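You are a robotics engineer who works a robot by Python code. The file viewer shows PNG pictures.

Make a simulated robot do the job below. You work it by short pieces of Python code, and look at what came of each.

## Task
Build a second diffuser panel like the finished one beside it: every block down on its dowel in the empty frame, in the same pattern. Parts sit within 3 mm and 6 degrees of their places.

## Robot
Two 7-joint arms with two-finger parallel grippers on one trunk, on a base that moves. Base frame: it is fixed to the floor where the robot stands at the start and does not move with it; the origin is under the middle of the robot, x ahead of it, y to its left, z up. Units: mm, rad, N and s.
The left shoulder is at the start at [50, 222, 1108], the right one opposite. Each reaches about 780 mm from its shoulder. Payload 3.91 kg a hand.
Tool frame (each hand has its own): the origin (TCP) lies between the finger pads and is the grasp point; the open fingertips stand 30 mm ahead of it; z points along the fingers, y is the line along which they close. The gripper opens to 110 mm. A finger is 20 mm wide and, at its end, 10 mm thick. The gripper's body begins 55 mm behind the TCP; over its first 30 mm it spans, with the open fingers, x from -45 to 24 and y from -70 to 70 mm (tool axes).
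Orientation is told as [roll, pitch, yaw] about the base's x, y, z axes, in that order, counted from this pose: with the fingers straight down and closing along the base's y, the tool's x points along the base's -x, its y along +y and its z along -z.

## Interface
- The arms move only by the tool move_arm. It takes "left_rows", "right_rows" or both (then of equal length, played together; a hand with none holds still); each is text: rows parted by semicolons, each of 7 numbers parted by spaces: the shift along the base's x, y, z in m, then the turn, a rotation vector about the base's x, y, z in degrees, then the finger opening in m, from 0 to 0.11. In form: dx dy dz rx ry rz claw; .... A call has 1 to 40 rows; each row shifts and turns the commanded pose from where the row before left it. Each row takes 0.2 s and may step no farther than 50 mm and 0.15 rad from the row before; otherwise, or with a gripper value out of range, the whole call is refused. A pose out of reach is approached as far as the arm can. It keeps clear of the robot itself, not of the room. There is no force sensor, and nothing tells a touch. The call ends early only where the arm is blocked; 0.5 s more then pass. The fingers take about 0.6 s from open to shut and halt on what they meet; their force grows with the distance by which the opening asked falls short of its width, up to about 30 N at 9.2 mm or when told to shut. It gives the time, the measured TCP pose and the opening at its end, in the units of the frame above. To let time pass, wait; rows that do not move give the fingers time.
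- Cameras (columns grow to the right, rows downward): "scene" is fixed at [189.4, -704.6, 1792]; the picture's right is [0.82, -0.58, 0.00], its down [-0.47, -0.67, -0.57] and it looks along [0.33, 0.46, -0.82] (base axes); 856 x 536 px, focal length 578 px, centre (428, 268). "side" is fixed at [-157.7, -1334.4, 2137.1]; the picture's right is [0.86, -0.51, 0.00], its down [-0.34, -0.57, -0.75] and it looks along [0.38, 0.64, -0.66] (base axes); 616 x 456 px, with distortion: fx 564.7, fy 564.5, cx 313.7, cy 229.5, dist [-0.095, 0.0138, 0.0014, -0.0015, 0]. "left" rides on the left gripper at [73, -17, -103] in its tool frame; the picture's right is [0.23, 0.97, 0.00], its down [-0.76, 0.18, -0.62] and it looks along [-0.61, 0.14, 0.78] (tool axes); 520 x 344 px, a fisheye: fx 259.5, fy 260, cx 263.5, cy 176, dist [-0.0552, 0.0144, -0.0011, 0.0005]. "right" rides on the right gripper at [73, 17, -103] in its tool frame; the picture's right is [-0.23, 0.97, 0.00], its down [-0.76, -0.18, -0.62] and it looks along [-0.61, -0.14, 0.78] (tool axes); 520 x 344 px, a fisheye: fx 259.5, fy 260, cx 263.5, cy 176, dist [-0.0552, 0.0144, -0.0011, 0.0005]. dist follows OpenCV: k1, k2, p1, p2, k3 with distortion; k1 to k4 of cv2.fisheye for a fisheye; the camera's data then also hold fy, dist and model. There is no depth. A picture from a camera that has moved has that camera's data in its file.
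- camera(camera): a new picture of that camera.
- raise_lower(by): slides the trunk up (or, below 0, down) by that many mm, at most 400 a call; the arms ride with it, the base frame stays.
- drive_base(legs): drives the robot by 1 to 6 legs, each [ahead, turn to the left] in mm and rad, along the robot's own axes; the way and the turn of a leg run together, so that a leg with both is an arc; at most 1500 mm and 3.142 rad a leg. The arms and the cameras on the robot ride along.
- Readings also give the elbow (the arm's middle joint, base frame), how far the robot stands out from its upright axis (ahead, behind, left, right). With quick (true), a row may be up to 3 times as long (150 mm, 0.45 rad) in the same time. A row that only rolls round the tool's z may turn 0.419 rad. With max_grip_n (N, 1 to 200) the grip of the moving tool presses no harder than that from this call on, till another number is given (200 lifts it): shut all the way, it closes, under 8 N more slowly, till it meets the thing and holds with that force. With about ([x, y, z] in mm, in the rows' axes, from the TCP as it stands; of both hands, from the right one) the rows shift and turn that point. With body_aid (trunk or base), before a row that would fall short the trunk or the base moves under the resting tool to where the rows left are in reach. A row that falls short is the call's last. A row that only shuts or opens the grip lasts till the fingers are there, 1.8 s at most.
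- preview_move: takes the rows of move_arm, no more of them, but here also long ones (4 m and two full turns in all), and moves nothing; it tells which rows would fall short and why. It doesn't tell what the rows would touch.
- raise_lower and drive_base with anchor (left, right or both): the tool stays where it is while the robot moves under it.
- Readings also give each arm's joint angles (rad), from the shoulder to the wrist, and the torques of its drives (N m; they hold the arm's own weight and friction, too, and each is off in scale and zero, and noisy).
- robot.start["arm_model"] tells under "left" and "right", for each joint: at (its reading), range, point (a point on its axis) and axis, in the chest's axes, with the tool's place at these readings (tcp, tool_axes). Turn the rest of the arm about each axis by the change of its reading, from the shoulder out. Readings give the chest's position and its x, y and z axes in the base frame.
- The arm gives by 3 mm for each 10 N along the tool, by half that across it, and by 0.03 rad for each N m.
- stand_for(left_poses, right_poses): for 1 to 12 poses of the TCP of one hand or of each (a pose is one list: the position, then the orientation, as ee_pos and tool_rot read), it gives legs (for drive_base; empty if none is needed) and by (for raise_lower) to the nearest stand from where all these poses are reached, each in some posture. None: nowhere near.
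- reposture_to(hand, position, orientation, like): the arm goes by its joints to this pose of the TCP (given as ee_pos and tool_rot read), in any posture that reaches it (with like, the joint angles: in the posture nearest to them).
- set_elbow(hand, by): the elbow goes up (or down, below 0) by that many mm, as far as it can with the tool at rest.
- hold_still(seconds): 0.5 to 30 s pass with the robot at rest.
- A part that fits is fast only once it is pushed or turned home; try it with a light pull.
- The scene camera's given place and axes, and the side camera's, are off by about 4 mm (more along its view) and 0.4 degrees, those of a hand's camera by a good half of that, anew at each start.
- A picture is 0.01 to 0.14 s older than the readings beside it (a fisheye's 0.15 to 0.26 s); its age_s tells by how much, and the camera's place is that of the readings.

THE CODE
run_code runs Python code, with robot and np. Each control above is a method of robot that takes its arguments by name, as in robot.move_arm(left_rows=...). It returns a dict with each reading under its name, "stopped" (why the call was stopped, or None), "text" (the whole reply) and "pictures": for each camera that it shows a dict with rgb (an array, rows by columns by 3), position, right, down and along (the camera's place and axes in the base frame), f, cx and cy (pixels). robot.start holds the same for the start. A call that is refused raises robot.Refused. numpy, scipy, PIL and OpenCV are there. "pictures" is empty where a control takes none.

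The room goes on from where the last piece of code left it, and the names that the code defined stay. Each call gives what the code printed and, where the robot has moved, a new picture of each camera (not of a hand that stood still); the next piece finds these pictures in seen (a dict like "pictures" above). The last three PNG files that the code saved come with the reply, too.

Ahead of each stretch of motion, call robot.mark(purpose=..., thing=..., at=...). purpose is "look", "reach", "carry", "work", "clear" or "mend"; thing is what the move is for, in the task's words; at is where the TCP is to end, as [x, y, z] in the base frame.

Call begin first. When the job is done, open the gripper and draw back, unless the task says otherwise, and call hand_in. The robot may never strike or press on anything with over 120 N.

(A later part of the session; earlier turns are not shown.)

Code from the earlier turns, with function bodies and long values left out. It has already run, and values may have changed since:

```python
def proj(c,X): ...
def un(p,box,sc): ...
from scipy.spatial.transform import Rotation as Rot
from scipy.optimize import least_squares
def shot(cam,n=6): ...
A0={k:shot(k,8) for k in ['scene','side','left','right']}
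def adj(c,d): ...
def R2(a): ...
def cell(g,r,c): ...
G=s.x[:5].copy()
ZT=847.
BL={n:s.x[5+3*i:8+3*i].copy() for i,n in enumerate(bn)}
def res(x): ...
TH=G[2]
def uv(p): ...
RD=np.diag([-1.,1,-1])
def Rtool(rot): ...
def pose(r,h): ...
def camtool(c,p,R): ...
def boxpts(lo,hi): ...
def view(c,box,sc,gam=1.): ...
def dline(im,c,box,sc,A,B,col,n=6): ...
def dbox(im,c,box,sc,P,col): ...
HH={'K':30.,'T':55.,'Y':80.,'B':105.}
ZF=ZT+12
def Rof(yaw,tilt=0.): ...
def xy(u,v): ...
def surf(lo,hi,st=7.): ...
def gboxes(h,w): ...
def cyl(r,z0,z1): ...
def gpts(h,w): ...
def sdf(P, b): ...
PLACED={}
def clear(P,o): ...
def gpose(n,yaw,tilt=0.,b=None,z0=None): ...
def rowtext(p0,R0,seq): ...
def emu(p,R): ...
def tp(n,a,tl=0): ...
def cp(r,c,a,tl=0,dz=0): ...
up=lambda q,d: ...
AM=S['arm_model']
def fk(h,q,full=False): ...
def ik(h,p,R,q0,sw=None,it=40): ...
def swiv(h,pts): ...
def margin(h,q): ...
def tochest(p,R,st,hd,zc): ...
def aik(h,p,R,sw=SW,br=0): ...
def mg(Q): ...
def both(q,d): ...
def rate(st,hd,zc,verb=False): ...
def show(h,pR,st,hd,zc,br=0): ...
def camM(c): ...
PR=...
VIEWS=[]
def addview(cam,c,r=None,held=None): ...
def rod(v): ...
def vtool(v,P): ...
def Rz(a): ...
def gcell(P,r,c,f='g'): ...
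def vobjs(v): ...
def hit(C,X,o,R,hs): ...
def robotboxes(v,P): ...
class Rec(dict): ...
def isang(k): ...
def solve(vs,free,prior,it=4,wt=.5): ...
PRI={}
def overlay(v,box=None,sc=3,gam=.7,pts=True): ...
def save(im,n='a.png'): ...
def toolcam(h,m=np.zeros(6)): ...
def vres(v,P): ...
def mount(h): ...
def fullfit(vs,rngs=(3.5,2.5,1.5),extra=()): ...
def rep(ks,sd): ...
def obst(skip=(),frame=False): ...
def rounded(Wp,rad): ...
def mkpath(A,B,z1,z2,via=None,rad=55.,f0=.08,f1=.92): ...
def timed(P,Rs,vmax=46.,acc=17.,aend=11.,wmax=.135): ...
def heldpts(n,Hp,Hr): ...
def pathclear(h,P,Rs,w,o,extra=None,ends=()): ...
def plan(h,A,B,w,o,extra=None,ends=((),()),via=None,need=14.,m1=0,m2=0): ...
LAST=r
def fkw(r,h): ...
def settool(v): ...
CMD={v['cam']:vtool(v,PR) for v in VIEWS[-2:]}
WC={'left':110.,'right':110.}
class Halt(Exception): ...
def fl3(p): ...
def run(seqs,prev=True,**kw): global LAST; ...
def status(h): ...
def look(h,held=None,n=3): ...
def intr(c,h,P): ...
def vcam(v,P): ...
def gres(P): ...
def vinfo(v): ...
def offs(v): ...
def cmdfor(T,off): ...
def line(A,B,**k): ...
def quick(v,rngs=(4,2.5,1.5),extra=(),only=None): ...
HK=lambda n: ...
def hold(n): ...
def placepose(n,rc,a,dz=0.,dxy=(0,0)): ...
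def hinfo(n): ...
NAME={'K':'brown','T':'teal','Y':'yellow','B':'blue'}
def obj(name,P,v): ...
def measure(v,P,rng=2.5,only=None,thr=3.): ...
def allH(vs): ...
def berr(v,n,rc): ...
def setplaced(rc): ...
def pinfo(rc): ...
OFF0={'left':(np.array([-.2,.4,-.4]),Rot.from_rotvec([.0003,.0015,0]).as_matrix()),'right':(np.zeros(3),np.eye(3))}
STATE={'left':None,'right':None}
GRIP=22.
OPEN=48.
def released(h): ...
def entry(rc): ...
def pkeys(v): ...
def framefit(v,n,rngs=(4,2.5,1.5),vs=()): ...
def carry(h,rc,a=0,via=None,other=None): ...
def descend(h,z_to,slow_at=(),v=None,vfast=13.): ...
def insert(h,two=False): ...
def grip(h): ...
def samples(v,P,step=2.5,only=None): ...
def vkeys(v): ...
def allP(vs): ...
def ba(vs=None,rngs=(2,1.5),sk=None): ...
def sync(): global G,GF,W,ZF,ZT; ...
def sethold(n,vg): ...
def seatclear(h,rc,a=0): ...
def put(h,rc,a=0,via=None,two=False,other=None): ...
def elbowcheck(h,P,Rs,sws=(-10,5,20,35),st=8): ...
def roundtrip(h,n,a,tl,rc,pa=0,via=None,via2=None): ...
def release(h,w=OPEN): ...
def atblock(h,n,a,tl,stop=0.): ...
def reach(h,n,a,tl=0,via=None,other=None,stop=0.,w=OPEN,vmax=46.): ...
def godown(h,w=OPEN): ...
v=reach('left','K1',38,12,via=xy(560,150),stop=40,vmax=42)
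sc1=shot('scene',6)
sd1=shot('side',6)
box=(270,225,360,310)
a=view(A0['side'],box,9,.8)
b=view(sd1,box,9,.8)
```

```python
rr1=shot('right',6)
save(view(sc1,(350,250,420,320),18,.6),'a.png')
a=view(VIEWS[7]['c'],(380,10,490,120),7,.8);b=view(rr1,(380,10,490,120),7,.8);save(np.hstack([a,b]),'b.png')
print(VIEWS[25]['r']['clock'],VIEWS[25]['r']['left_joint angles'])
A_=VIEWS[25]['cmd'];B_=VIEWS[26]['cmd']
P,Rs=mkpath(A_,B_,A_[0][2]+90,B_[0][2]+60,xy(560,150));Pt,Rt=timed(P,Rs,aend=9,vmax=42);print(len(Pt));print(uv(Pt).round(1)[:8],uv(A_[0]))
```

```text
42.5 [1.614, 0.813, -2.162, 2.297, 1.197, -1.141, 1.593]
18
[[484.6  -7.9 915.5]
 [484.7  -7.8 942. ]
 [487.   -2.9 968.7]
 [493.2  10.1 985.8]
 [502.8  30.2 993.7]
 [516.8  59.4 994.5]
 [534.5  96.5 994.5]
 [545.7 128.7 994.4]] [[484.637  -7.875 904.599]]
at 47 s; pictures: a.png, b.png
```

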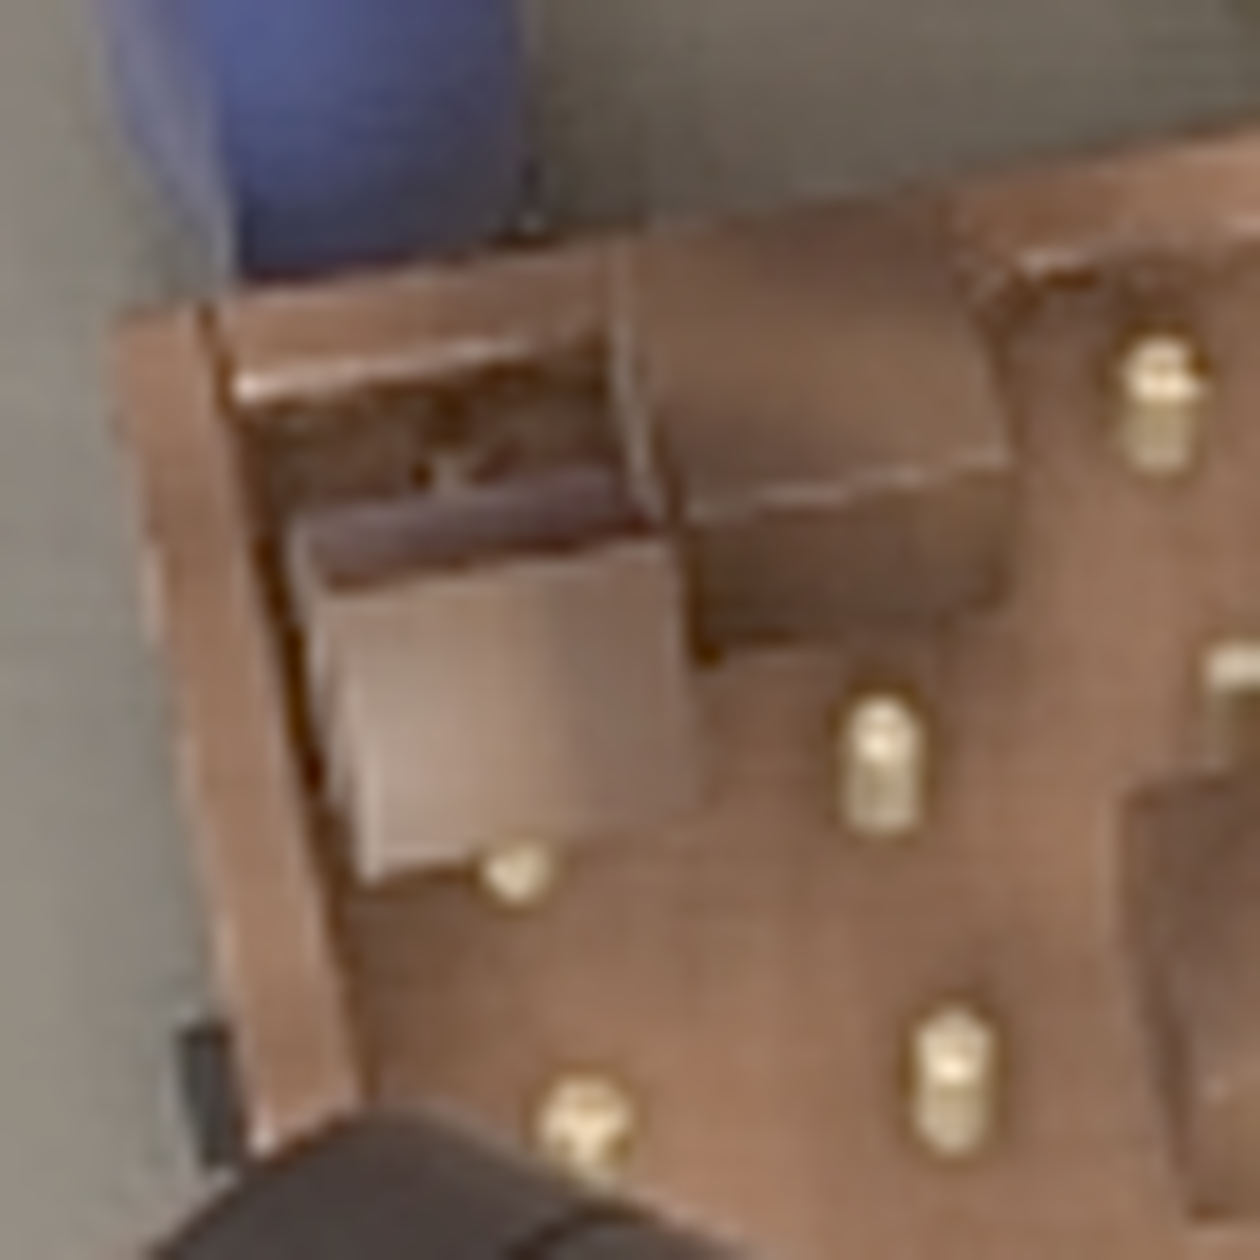

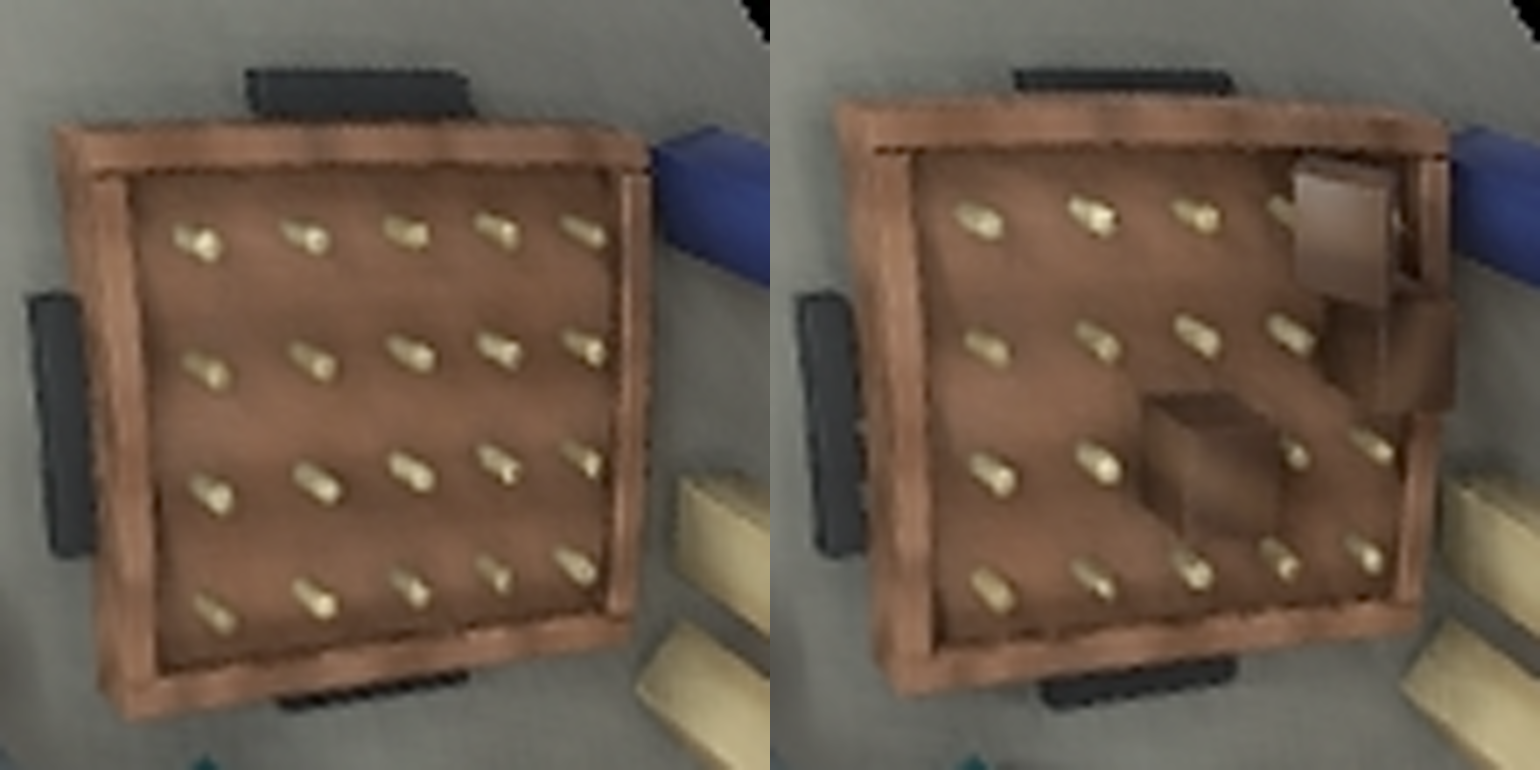

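```python
_obj2=obj
TK=lambda e:['T%d%s'%(e,s) for s in ('x','y','z','rx','ry','rz')]
XK=['X'+s for s in ('x','y','z','rx','ry','rz')]
def obj(name,P,v):
    k=name[0]
    if k=='L' and name[1]=='X':
        return np.array([P['Xx'],P['Xy'],P['Xz']]),Rz(TH)@rod([0,0,P['Xrz']])@rod([0,P['Xry'],0])@rod([P['Xrx'],0,0]),np.array([18,18,15.])
    o,R,hs=_obj2(name,P,v)
    if v.get('ep') and (k in 'DECP' or name[:2]=='Rg'):
        t=np.array([P[q] for q in TK(v['ep'])]);c=np.array([P['gx'],P['gy'],P['zt']]);A=Rz(TH);Rt=A@rod(t[3:])@A.T
        return c+Rt@(o-c)+A@t[:3],Rt@R,hs
    return o,R,hs
PLACED.pop((1,0));VIEWS[26]['skip']=True
for k,x in zip(TK(1),[-7,1,5,.02,.05,0]): PR[k]=x
for k,x in zip(XK,[*xy(476,12),ZF+33,-.82,0.05,0]): PR[k]=x
MV=[]
for cam,c in [('scene',sc1),('side',sd1),('right',rr1)]:
    v=addview(cam,c,LAST);v['ep']=1;v['loose']['X']='X';v['skip']=True;MV.append(v)
    if cam in AM: settool(v);vkeys(v)
quick(MV[2],(3,2),only=lambda n:n[0]=='F' or (n[0]=='L' and n!='LX'))
csn,crn=vcam(MV[0],PR),vcam(MV[2],PR)
ps={(0,2):(1172,231),(0,3):(1269,214),(1,1):(1094,330),(2,1):(1114,418),(2,3):(1316,381),(3,2):(1240,488),(3,3):(1340,470),(4,3):(1367,564)}
pr={(4,0):(990,223),(3,0):(1103,216),(2,0):(1208,218),(4,1):(997,352),(2,1):(1208,344),(1,1):(1303,341),(4,2):(1003,481),(3,2):(1110,471),(4,3):(1003,600),(2,3):(1201,577),(0,3):(1371,558),(0,2):(1385,451)}
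def rs(t):
    P=dict(PR);P.update(zip(TK(1),t));o=[]
    for c,pts,box,sc,dx in [(csn,ps,(340,225),5,800),(crn,pr,(380,10),7,770)]:
        for rc,q in pts.items():
            a,R,hs=obj('D%d%d'%rc,P,MV[0]);o+=list(proj(c,a+R[:,2]*hs[2])[0]-un((q[0]-dx,q[1]),box,sc))
    return np.array(o)
s_=least_squares(rs,[PR[k] for k in TK(1)],x_scale=[1,1,1,.01,.01,.01]);print(s_.x,np.std(s_.fun));PR.update(zip(TK(1),s_.x))
# fallen block from picked corners
cs_pts={( -1,-1,1):(318,592),(1,-1,1):(675,535),(1,-1,-1):(708,810),(-1,-1,-1):(362,885),(-1,1,1):(290,522),(1,1,1):(610,465)}
cr_pts={(-1,-1,1):(1388,183),(1,-1,1):(1385,305),(1,-1,-1):(1295,278),(-1,-1,-1):(1295,170)}
def rs(x):
    P=dict(PR);P.update(zip(XK,x));o,R,hs=obj('LX',P,MV[0]);r=[]
    for l,q in cs_pts.items(): r+=list(proj(csn,o+R@(np.array(l)*(hs-.3)))[0]-un(q,(350,250),18))
    for l,q in cr_pts.items(): r+=list(proj(crn,o+R@(np.array(l)*(hs-.3)))[0]-un((q[0]-770,q[1]),(380,10),7))
    return np.array(r)
s_=least_squares(rs,[PR[k] for k in XK],x_scale=[1,1,1,.03,.03,.03]);print(uv(s_.x[:3]),np.degrees(s_.x[3:]),s_.fun);PR.update(zip(XK,s_.x))
for rng in (1.5,1.2):
    for v in MV: measure(v,PR,rng)
    sd=solve(MV,TK(1)+XK+vkeys(MV[2]),PRI,it=3)
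rep(TK(1)+XK,sd);print(uv([PR[k] for k in XK[:3]]),uv(np.r_[cell(G,1,0),ZF]),uv(np.r_[G[:2],ZT]))
save(np.hstack([overlay(MV[0],(345,240,490,380),6,.7),overlay(MV[2],(380,5,485,110),8,.7)]),'a.png')
```

```text
[-8.919  1.459  7.731  0.03   0.033 -0.   ] 0.1898951052520648
[[475.619   8.241 891.914]] [-42.997   2.892   0.739] [ 0.068  0.094 -0.665 -0.04  -0.229  0.064  0.02  -0.73  -0.39   0.039  0.35   0.03  -0.332  0.734 -0.062 -0.098 -0.179  0.594 -0.412 -0.357]
T1x -8.477(0.29), T1y 2.271(0.53), T1z 7.854(0.73), T1rx 0.046(0.01), T1ry 0.054(0.01), T1rz 0.006(0.01), Xx 447.374(1.87), Xy -167.288(2.56), Xz 890.041(3.40), Xrx -0.800(0.05), Xry 0.042(0.03), Xrz -0.007(0.03)
[[477.54    9.142 890.041]] [[482.942  -7.766 862.647]] [[539.859 -45.83  846.564]]
at 47 s; pictures: a.png
```

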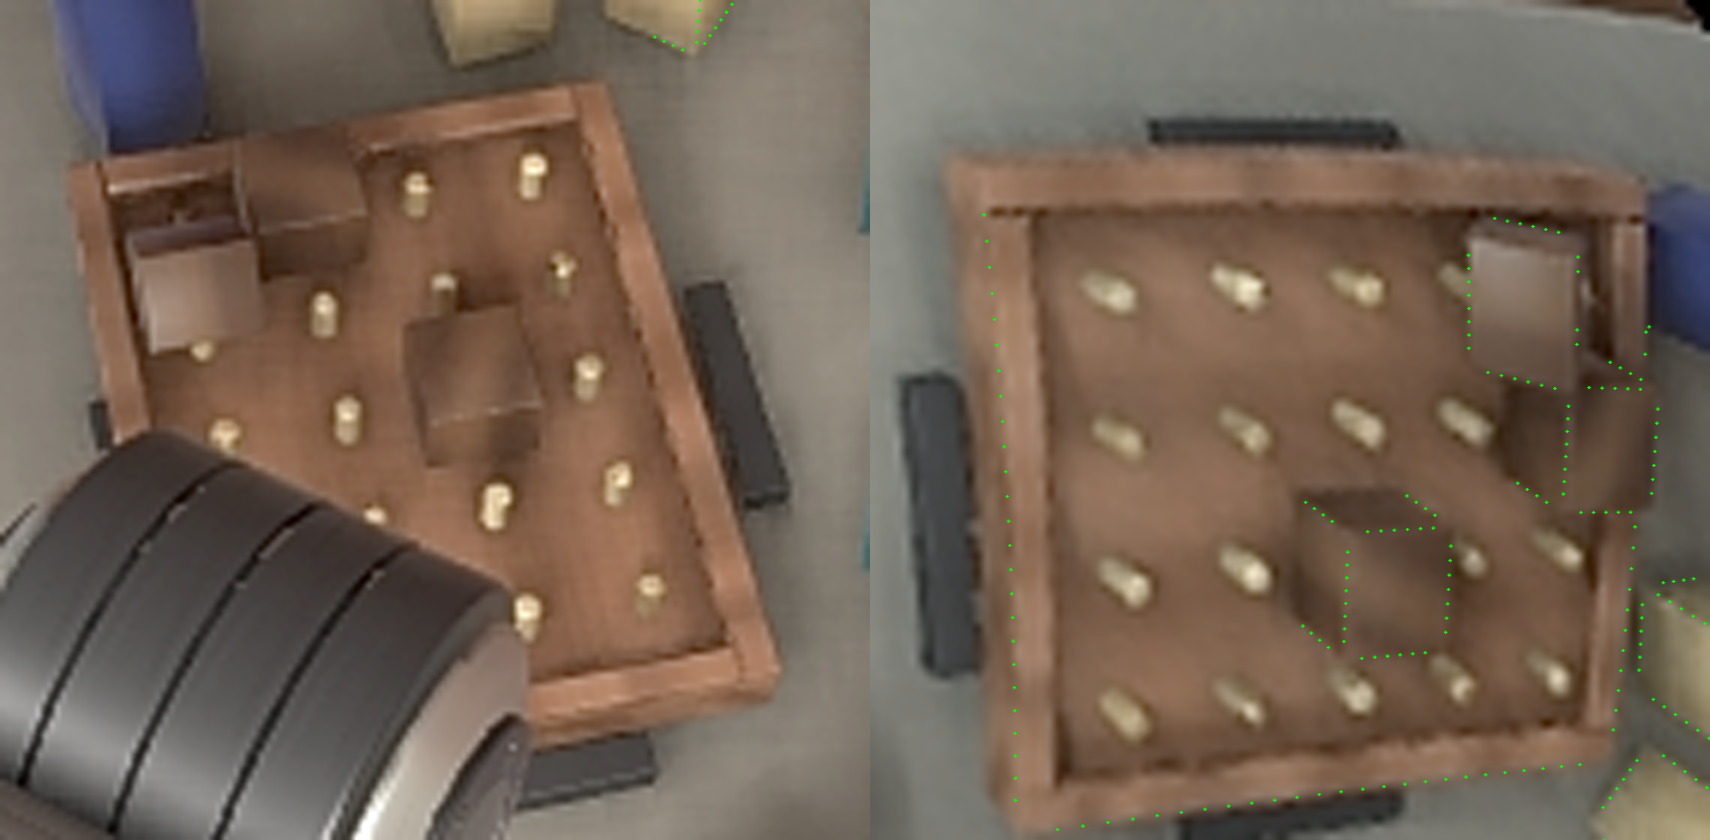

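```python
def tpose(u,v,z,a,tl=0): return np.r_[xy(u,v),z],Rof(np.radians(a)+TH,np.radians(tl))
B=tpose(448,-65,965,90)
P,Rs=mkpath(CMD['right'],B,0,B[0][2]+60);Pt,Rt=timed(P,Rs)
seq=[(p,R,30) for p,R in zip(Pt,Rt)]
print(robot.preview_move(right_rows=rowtext(*CMD['right'],seq+[tpose(448,-65,905,90)+(30,)]))['text'])
st_=uv(LAST['chest position'])[0][:2]
for nm,q in [('pre',B),('rim',tpose(448,-65,905,90)),('X',tpose(485,5,930,90,-20)),('X0',tpose(485,5,930,90,0)),('Xpl',tpose(483,-20,905,90,25)),('rep',tpose(450,-200,1100,60))]:
    print(nm,show('right',q,st_,-2,1228),'|',show('right',q,st_,-2,1228,br=1))
```

```text
right hand would fall short: row 7, 8, 9, 10, 11, 12, 13, 14, 15, 16, 17, 18, 19 (row 7: joint 2 at its end (1 is at the shoulder); short by 12.0 mm and 0.07 rad; another posture of the arm reaches the last pose; with body_aid the robot looks for a place from which the rows are in reach)
pre m0.29 j2 sw-15 [-35.  45.] q4 1.80 ev -208 | m-0.69 j2 sw-10 -- q4 1.80 ev -282
rim m0.31 j2 sw-25 [-50.  35.] q4 1.73 ev -211 | m-0.70 j1 sw -5 -- q4 1.73 ev -283
X m-0.18 j2 sw-25 -- q4 0.97 ev -145 | m-1.16 j2 sw-25 -- q4 0.97 ev -145
X0 m0.08 j2 sw-20 [-40.   0.] q4 1.36 ev -203 | m-0.90 j2 sw-20 -- q4 1.36 ev -215
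Xpl m0.44 j2 sw-25 [-70.  50.] q4 1.73 ev -210 | m-0.60 j2 sw  5 -- q4 1.73 ev -312
rep m0.29 j4 sw  0 [-15.  70.] q4 2.23 ev -321 | m-0.22 j2 sw 10 -- q4 2.23 ev -420
at 47 s; pictures: scene, side
```

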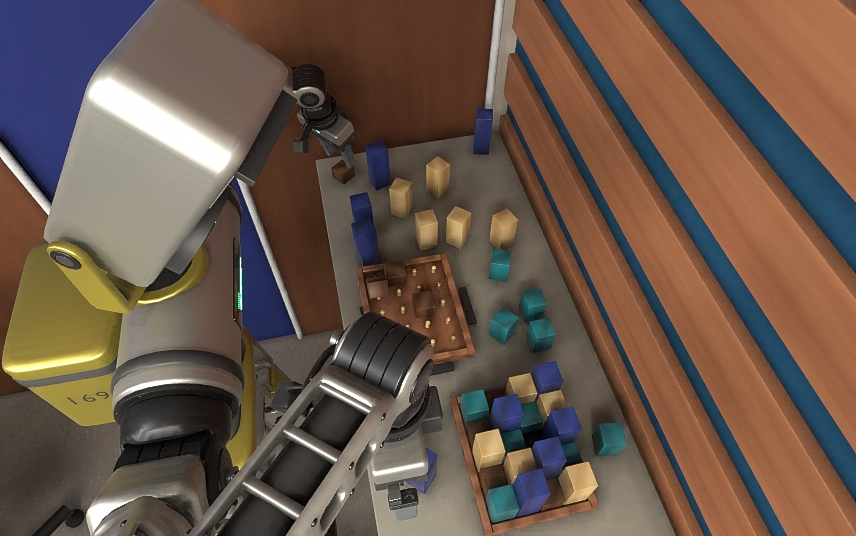

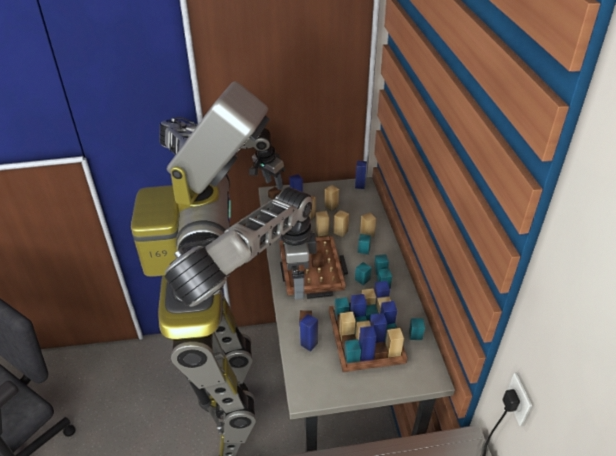

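```python
B=tpose(460,-100,1090,90)
c=np.array(LAST['chest position']);Rc=np.array(LAST['chest axes']).T
Q,el=aik('right',Rc.T@(B[0]-c),Rc.T@B[1],sw=np.radians([15.]));print(Q,mg(Q).min())
qa=np.array(LAST['right_joint angles'])
for s in np.linspace(0,1,9):
    p,R,pts,_=fk('right',qa+(Q[0]-qa)*s,True);print(uv(c+Rc@p)[0].round(),'elbow',uv(c+Rc@pts[3])[0].round(),'wrist',uv(c+Rc@pts[5])[0].round())
```

```text
[[ 1.863  0.007 -1.617  1.909  1.834 -1.435  0.271]] 0.4081268913633967
[ 443. -393. 1215.] elbow [ 246. -601. 1438.] wrist [ 443. -393. 1405.]
[ 471. -350. 1270.] elbow [ 212. -653. 1366.] wrist [ 441. -481. 1404.]
[ 515. -358. 1359.] elbow [ 218. -682. 1283.] wrist [ 451. -536. 1372.]
[ 576. -397. 1408.] elbow [ 263. -685. 1210.] wrist [ 484. -544. 1330.]
[ 650. -382. 1393.] elbow [ 335. -662. 1166.] wrist [ 529. -498. 1304.]
[ 688. -274. 1341.] elbow [ 415. -614. 1160.] wrist [ 560. -408. 1302.]
[ 643. -132. 1266.] elbow [ 482. -547. 1193.] wrist [ 557. -295. 1312.]
[ 541.  -62. 1169.] elbow [ 519. -467. 1250.] wrist [ 517. -185. 1311.]
[ 460. -100. 1090.] elbow [ 518. -381. 1314.] wrist [ 460. -100. 1280.]
at 47 s; pictures: none, as the robot has not moved
```

```python
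def rpy(R): return [float(x) for x in Rot.from_matrix(R@RD.T).as_euler('xyz')]
robot.mark(purpose='mend',thing='empty frame that rode up on its stops',at=fl3(tpose(448,-65,905,90)[0]))
try:
    r=robot.reposture_to(hand='right',position=fl3(B[0]),orientation=rpy(B[1]),like=[float(x) for x in Q[0]]);LAST=r;print(r['text'])
    CMD['right']=(np.array(fl3(B[0])),B[1]);status('right')
except robot.Refused as e: print('refused',e)
```

```text
refused it found no way there; nothing moved
at 47 s; pictures: scene, side
```

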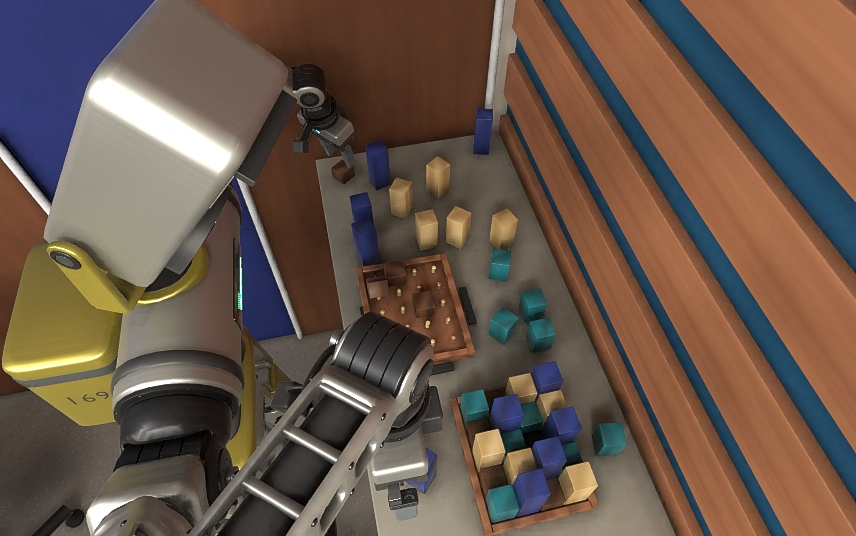

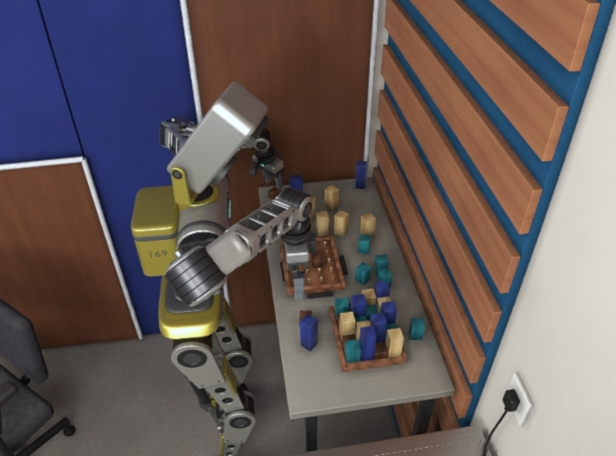

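```python
def flip(q):
    q=np.array(q);q[4]=(q[4]+2*np.pi)%(2*np.pi)-np.pi;q[5]=-q[5];q[6]=(q[6]+2*np.pi)%(2*np.pi)-np.pi;return q
def dev(q1):
    P=np.array([fk('right',qa+(q1-qa)*s)[0] for s in np.linspace(0,1,13)]);d=P[-1]-P[0];t=np.clip((P-P[0])@d/(d@d),0,1)
    return np.linalg.norm(P-P[0]-t[:,None]*d,axis=1).max(),P[:,2].min()-min(P[0,2],P[-1,2])
for (u,v_,z,a) in [(460,-100,1090,80),(460,-100,1090,0),(460,-200,1090,60),(480,-250,1090,60),(520,-200,1090,60)]:
    B=tpose(u,v_,z,a);Q,el=aik('right',Rc.T@(B[0]-c),Rc.T@B[1],sw=np.radians([0,15,30.]))
    for q in Q: print((u,v_,z,a),flip(q).round(2),'m%.2f'%mg(flip(q)).min(),np.round(dev(flip(q))),'unflipped',np.round(dev(q)))
for nm,q in [('rim',tpose(448,-65,905,90)),('rimpre',tpose(448,-65,965,90)),('K5',tp('K5',79)),('c30',cp(3,0,90)),('c30y0',cp(3,0,0)),('T5',tp('T5',-11,12)),('T4',tp('T4',1,10)),('T3',tp('T3',36)),('B5',tp('B5',44))]:
    Q,el=aik('right',Rc.T@(q[0]-c),Rc.T@q[1],sw=np.radians([0,18.]));print(nm,flip(Q[0]).round(2),flip(Q[1]).round(2))
```

```text
(460, -100, 1090, 80) [ 1.65 -0.   -1.46  1.91 -1.46  1.65 -2.66] m0.35 [95.  0.] unflipped [289.   0.]
(460, -100, 1090, 80) [ 1.86  0.01 -1.62  1.91 -1.31  1.44 -2.7 ] m0.31 [86.  0.] unflipped [290.   0.]
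(460, -100, 1090, 80) [ 2.07 -0.02 -1.77  1.91 -1.14  1.23 -2.77] m0.23 [89.  0.] unflipped [294.   0.]
(460, -100, 1090, 0) [ 1.65 -0.   -1.46  1.91 -1.46  1.65 -1.26] m0.36 [95.  0.] unflipped [289.   0.]
(460, -100, 1090, 0) [ 1.86  0.01 -1.62  1.91 -1.31  1.44 -1.3 ] m0.41 [86.  0.] unflipped [290.   0.]
(460, -100, 1090, 0) [ 2.07 -0.02 -1.77  1.91 -1.14  1.23 -1.37] m0.38 [89.  0.] unflipped [294.   0.]
(460, -200, 1090, 60) [ 1.66  0.35 -1.45  2.2  -1.42  1.64 -2.36] m0.31 [71.  0.] unflipped [244.   0.]
(460, -200, 1090, 60) [ 1.9   0.36 -1.66  2.2  -1.3   1.41 -2.41] m0.31 [58.  0.] unflipped [246.   0.]
(460, -200, 1090, 60) [ 2.14  0.31 -1.86  2.2  -1.17  1.19 -2.49] m0.31 [56.  0.] unflipped [252.   0.]
(480, -250, 1090, 60) [ 1.67  0.55 -1.46  2.25 -1.41  1.64 -2.52] m0.26 [74.  0.] unflipped [234.   0.]
(480, -250, 1090, 60) [ 1.94  0.55 -1.73  2.25 -1.3   1.41 -2.57] m0.26 [61.  0.] unflipped [232.   0.]
(480, -250, 1090, 60) [ 2.2   0.48 -1.97  2.25 -1.17  1.18 -2.65] m0.26 [50.  0.] unflipped [235.   0.]
(520, -200, 1090, 60) [ 1.66  0.37 -1.48  2.01 -1.44  1.65 -2.58] m0.36 [89.  0.] unflipped [269.   0.]
(520, -200, 1090, 60) [ 1.89  0.36 -1.71  2.01 -1.31  1.43 -2.62] m0.38 [77.  0.] unflipped [264.   0.]
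(520, -200, 1090, 60) [ 2.11  0.31 -1.93  2.01 -1.15  1.22 -2.7 ] m0.31 [65.  0.] unflipped [262.   0.]
rim [ 1.35 -0.14 -1.85  1.72 -1.83  1.36 -2.82] [ 1.57 -0.23 -2.02  1.72 -1.64  1.12 -2.78]
rimpre [ 1.45 -0.13 -1.73  1.8  -1.72  1.46 -2.8 ] [ 1.69 -0.19 -1.9   1.8  -1.53  1.21 -2.79]
K5 [ 1.3   0.54 -1.84  2.12 -2.    1.36 -2.91] [ 1.57  0.43 -2.13  2.12 -1.89  1.1  -2.8 ]
c30 [ 1.36 -0.06 -1.82  1.7  -1.82  1.37 -2.93] [ 1.58 -0.14 -2.01  1.7  -1.63  1.13 -2.9 ]
c30y0 [ 1.36 -0.06 -1.82  1.7  -1.82  1.37 -1.36] [ 1.58 -0.14 -2.01  1.7  -1.63  1.13 -1.33]
T5 [ 1.34  0.39 -1.6   1.04 -1.86  1.22 -2.28] [ 1.5   0.36 -1.94  1.04 -1.6   1.06 -2.25]
T4 [ 1.36 -0.05 -1.68  0.89 -1.82  1.26 -2.19] [ 1.49 -0.09 -1.96  0.89 -1.54  1.12 -2.17]
T3 [ 1.36 -0.11 -1.7   0.92 -1.68  1.36 -2.76] [ 1.49 -0.15 -1.96  0.92 -1.39  1.22 -2.76]
B5 [ 1.38  0.9  -1.68  2.34 -1.84  1.47 -2.49] [ 1.79  0.81 -2.13  2.34 -1.74  1.18 -2.42]
at 47 s; pictures: none, as the robot has not moved
```

```python
B=tpose(455,-95,1070,82)
Q,el=aik('right',Rc.T@(B[0]-c),Rc.T@B[1],sw=np.radians([15.]));q1=flip(Q[0]);print(q1,dev(q1))
robot.mark(purpose='mend',thing='empty frame that rode up on its stops',at=fl3(tpose(448,-65,905,90)[0]))
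try:
    r=robot.reposture_to(hand='right',position=fl3(B[0]),orientation=rpy(B[1]),like=[float(x) for x in q1]);LAST=r
    CMD['right']=(np.array(fl3(B[0])),B[1]);status('right');status('left')
except robot.Refused as e: print('refused',e)
```

```text
[ 1.831 -0.021 -1.654  1.914 -1.352  1.403 -2.702] (np.float64(89.26372970406477), np.float64(0.0))
refused it found no way there; nothing moved
at 47 s; pictures: scene, side
```

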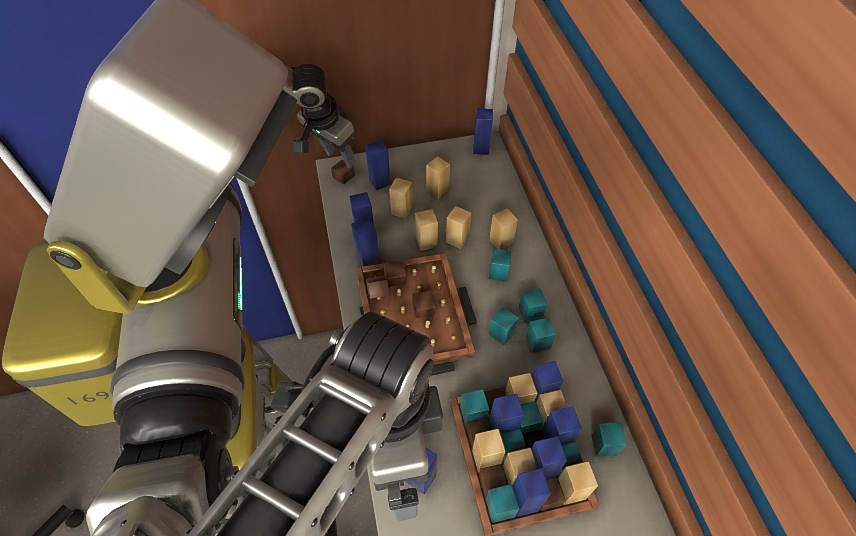

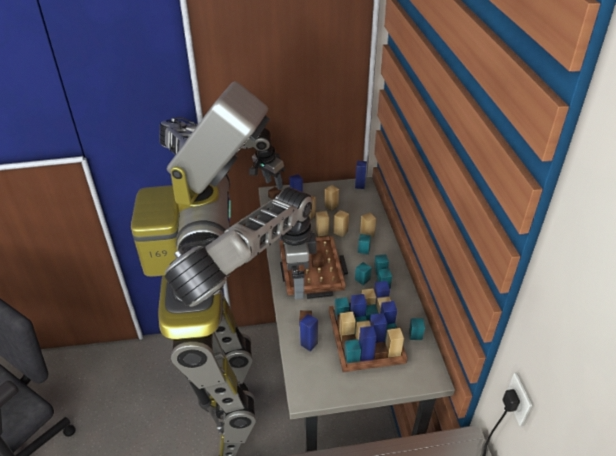

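```python
done=False
for (u,v_,z,a,sw) in [(490,-110,1060,70,10),(490,-150,1060,60,5),(500,-200,1080,45,5),(520,-260,1090,30,5),(520,-330,1120,20,5)]:
    B=tpose(u,v_,z,a);Q,el=aik('right',Rc.T@(B[0]-c),Rc.T@B[1],sw=np.radians([float(sw)]));q1=flip(Q[0])
    try:
        r=robot.reposture_to(hand='right',position=fl3(B[0]),orientation=rpy(B[1]),like=[float(x) for x in q1]);LAST=r
        CMD['right']=(np.array(fl3(B[0])),B[1]);print('ok',(u,v_,z,a),q1);status('right');status('left');done=True;break
    except robot.Refused as e: print('refused',(u,v_,z,a),e)
```

```text
refused (490, -110, 1060, 70) it found no way there; nothing moved
refused (490, -150, 1060, 60) it found no way there; nothing moved
refused (500, -200, 1080, 45) it found no way there; nothing moved
ok (520, -260, 1090, 30) [ 1.759  0.588 -1.581  2.128 -1.388  1.568 -2.162]
 t51.4 right err [0.3 0.  0.1] [ 1. -1.  3.] w 110.1 q [ 1.73  0.59 -1.54  2.13 -1.4   1.6  -2.16] elb [ 482. -545. 1270.] zc 1226.1
 t51.4 left err [0.6 0.  1.4] [-5. -3.  2.] w 48.3 q [ 1.93  2.09 -2.16  2.07  1.13 -1.26  0.79] elb [ 138.  327. 1169.] zc 1226.1
at 51 s; pictures: scene, right, side
```

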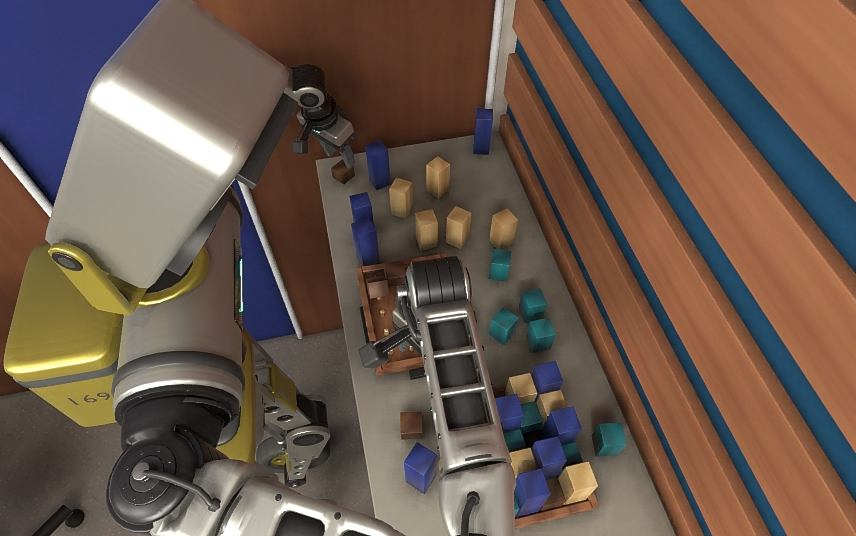

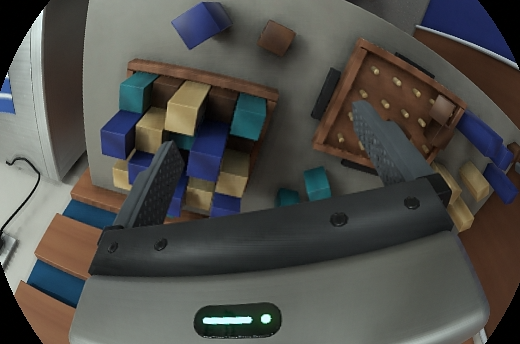

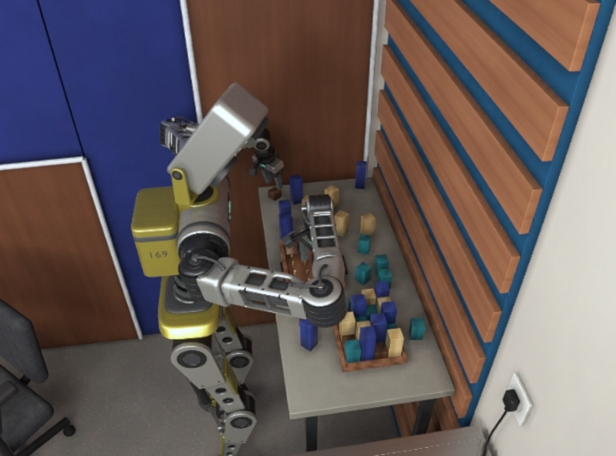

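```python
vr=look('right');vr['ep']=1;vr['loose']['X']='X';vr['skip']=True;quick(vr,(3,2),only=lambda n:n[0]=='F' or n[:2]=='Rf' or (n[0]=='L' and n!='LX'));vinfo(vr)
B=tpose(448,-65,950,90)
P,Rs=mkpath(CMD['right'],B,0,B[0][2]+50);Pt,Rt=timed(P,Rs,aend=9)
print(min(c_[:2] for c_ in pathclear('right',P,Rs,70,obst(frame=True))))
ws=np.interp(np.arange(len(Pt)),[0,len(Pt)*.7],[100,24])
seq=list(zip(Pt,Rt,ws));seq.append(seq[-1])
print(robot.preview_move(right_rows=rowtext(*CMD['right'],seq+[tpose(448,-65,905,90)+(24,),tpose(458,-70,898,90)+(24,)]))['text'])
robot.mark(purpose='mend',thing='empty frame that rode up on its stops',at=fl3(tpose(448,-65,905,90)[0]))
run({'right':seq});status('right')
v=look('right');v['ep']=1;v['loose']['X']='X';v['skip']=True;vr2=v
save(overlay(v))
```

```text
view 30 right n1032 med 0.23 d [-0.3  0.3 -0.2 -0.2  2.4 -0.6] true-cmd [-0.36  0.42 -0.08] [0.  2.2 2.7]
(np.float64(41.7), 'frame')
every row is in reach
 t54.4 right err [ 0.4 -0.3 -0.7] [-3.  0.  3.] w 23.7 q [ 1.47 -0.14 -1.79  1.78 -1.72  1.4  -2.8 ] elb [ 525. -337. 1192.] zc 1226.1
at 54 s; pictures: scene, right, side, a.png
```

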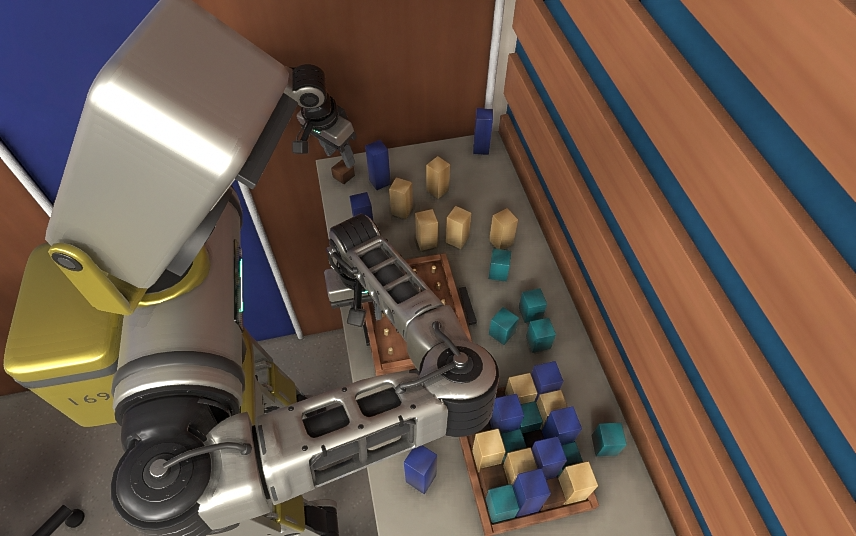

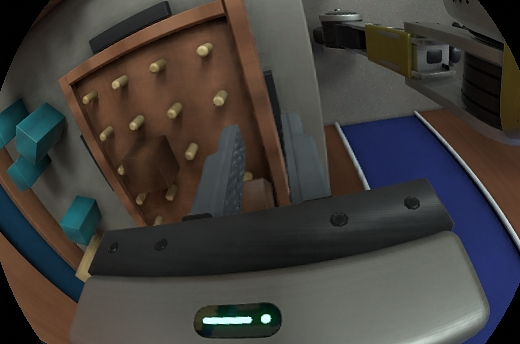

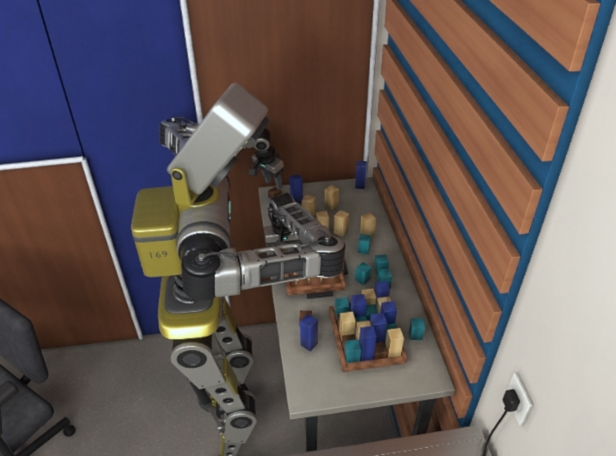

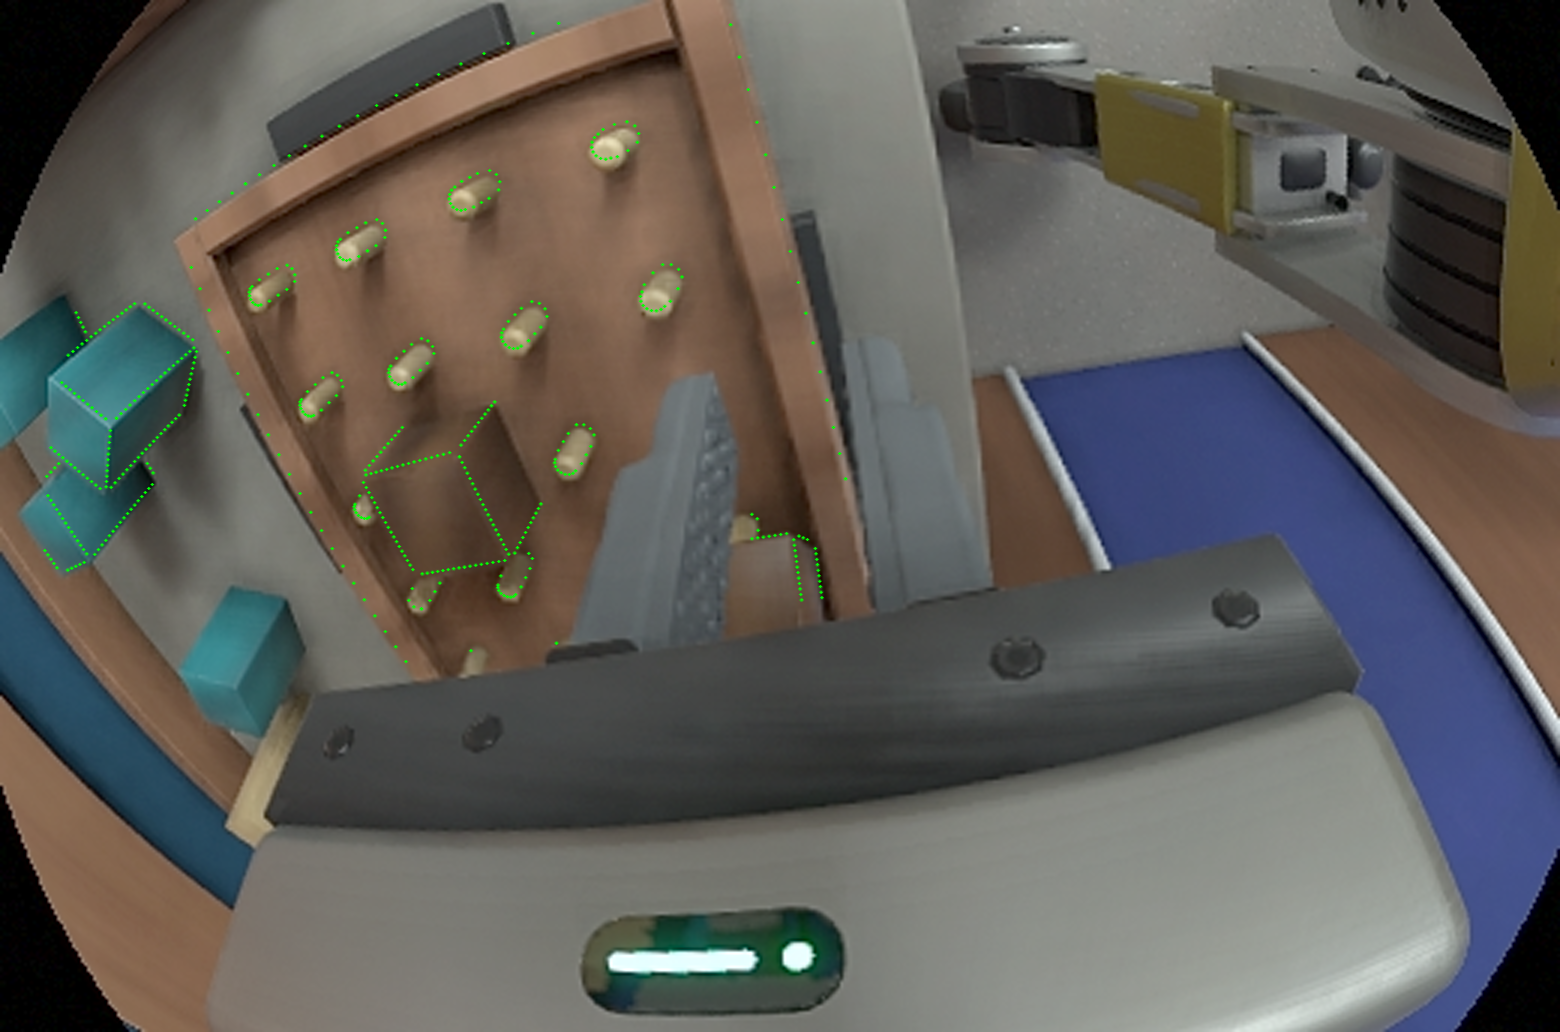

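```python
PR['T1y']+=1.5;PR['T1z']-=1.5
vs=MV+[vr,vr2]
for rng in (4,3,2,1.5):
    for v in vs: measure(v,PR,rng if v is vr2 else 1.5)
    sd=solve(vs,TK(1)+XK+[k for v in vs for k in vkeys(v)]+['P22x','P22y','P22a','P01x','P01y','P01a'],PRI,it=3)
rep(TK(1)+XK,sd);print(uv([PR[k] for k in XK[:3]]));vinfo(vr2);print(pinfo((2,2)),pinfo((0,1)))
o,R,hs=obj('Rg0',PR,vr2)
for vv in (-65,):
    y=(vv-uv(o)[0][1]);print('rim top centre',uv(o+R@[0,y,hs[2]]))
for sx in (-1,1):
    for sy in (-1,1):
        t=np.array([PR[q] for q in TK(1)]);print(sx,sy,(rod(t[3:])@[sx*89,sy*108,0]+t[:3]-[sx*89,sy*108,0]).round(1))
save(overlay(vr2,(40,0,330,230),5))
```

```text
T1x -8.459(0.18), T1y 2.672(0.18), T1z 7.496(0.26), T1rx 0.045(0.00), T1ry 0.039(0.00), T1rz 0.001(0.00), Xx 444.299(0.94), Xy -171.187(1.53), Xz 895.585(1.97), Xrx -0.813(0.02), Xry 0.029(0.01), Xrz 0.007(0.01)
[[476.117   4.385 895.585]]
 view 31 right n489 med 0.22 d [-1.6 -0.6 -0.3  0.5  0.6 -1.8] true-cmd [-1.62 -1.26 -0.86] [-2.5 -0.6  0.7]
K(2, 2) u0.93 v0.63 z0.09 a-0.8deg K(0, 1) u0.33 v0.01 z0.00 a0.0deg
rim top centre [[448.845 -65.52  880.245]]
-1 -1 [-8.4  2.6  6.1]
-1 1 [-8.4  2.4 15.9]
1 -1 [-8.5  2.9 -0.9]
1 1 [-8.5  2.7  8.9]
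at 54 s; pictures: a.png
```

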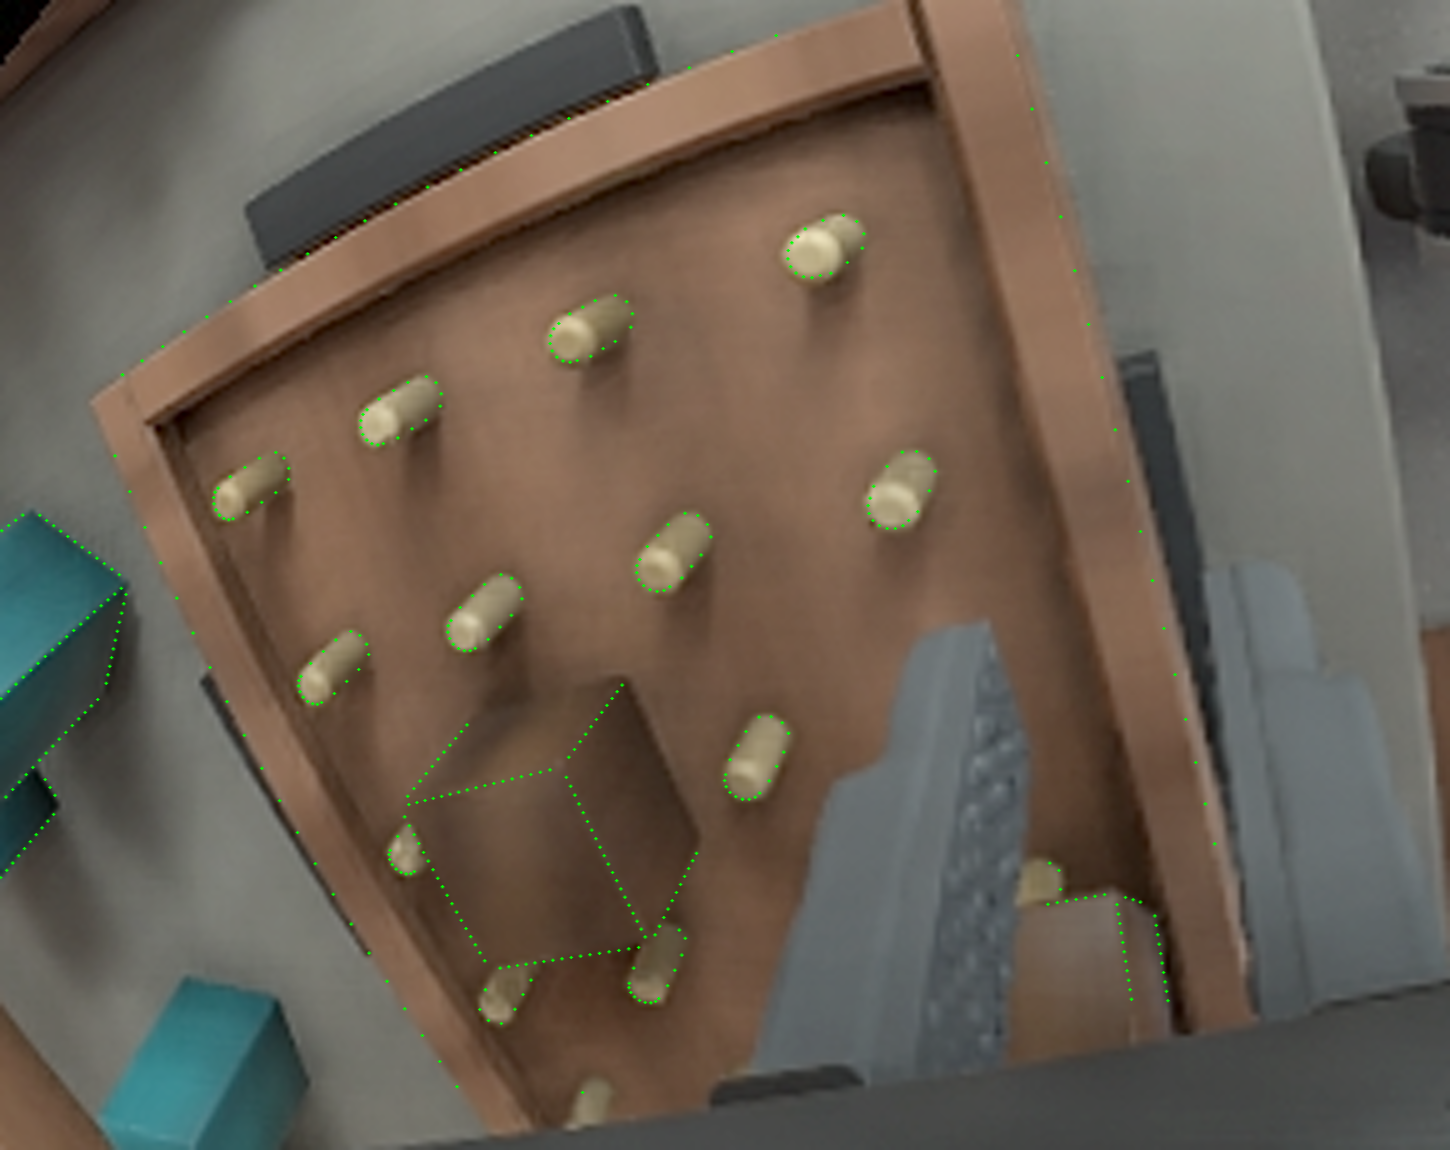

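```python
h='right';off=offs(vr2);off=(off[0],np.eye(3))
Tg=tpose(448.8,-65,904.5,90)
Pt,Rt=line(CMD[h],cmdfor(Tg,off),vmax=16,acc=8,aend=5);seq=[(p,R,24) for p,R in zip(Pt,Rt)]
run({h:seq+[seq[-1]]});status(h)
def lookX(h,ep=1):
    v=look(h);v['ep']=ep;v['loose']['X']='X';v['skip']=True;return v
v=lookX(h);quick(v,(4,2.5,1.5));vinfo(v);p,R=vtool(v,PR);print(uv(p),uv(Tg[0]))
if np.abs(p-Tg[0]).max()<2.2:
    run({h:[CMD[h]+(0,)]},prev=False);status(h);v=lookX(h);quick(v,(4,2.5,1.5));vinfo(v);vr3=v;save(overlay(v))
```

```text
t55.9 right err [ 0.5 -0.3  0.2] [-0. -3.  1.] w 24.5 q [ 1.4  -0.16 -1.87  1.72 -1.79  1.33 -2.82] elb [ 520. -333. 1168.] zc 1226.2
 view 32 right n377 med 0.25 d [-1.  -1.3 -1.  -0.5  0.4 -0.6] true-cmd [-0.93 -1.56  0.22] [-1.3 -3.   0.8]
[[449.555 -65.022 905.579]] [[448.8 -65.  904.5]]
 t56.5 right err [ 0.1 -0.7  0.5] [ 2. -2.  3.] w 12.0 q [ 1.4  -0.15 -1.87  1.73 -1.79  1.33 -2.82] elb [ 524. -336. 1170.] zc 1226.1
 view 33 right n339 med 0.56 d [-0.9 -0.9 -1.2 -0.7 -0.4 -2.3] true-cmd [-1.03 -1.43  0.28] [ 1.5 -3.5  0.4]
at 57 s; pictures: scene, right, side, a.png
```

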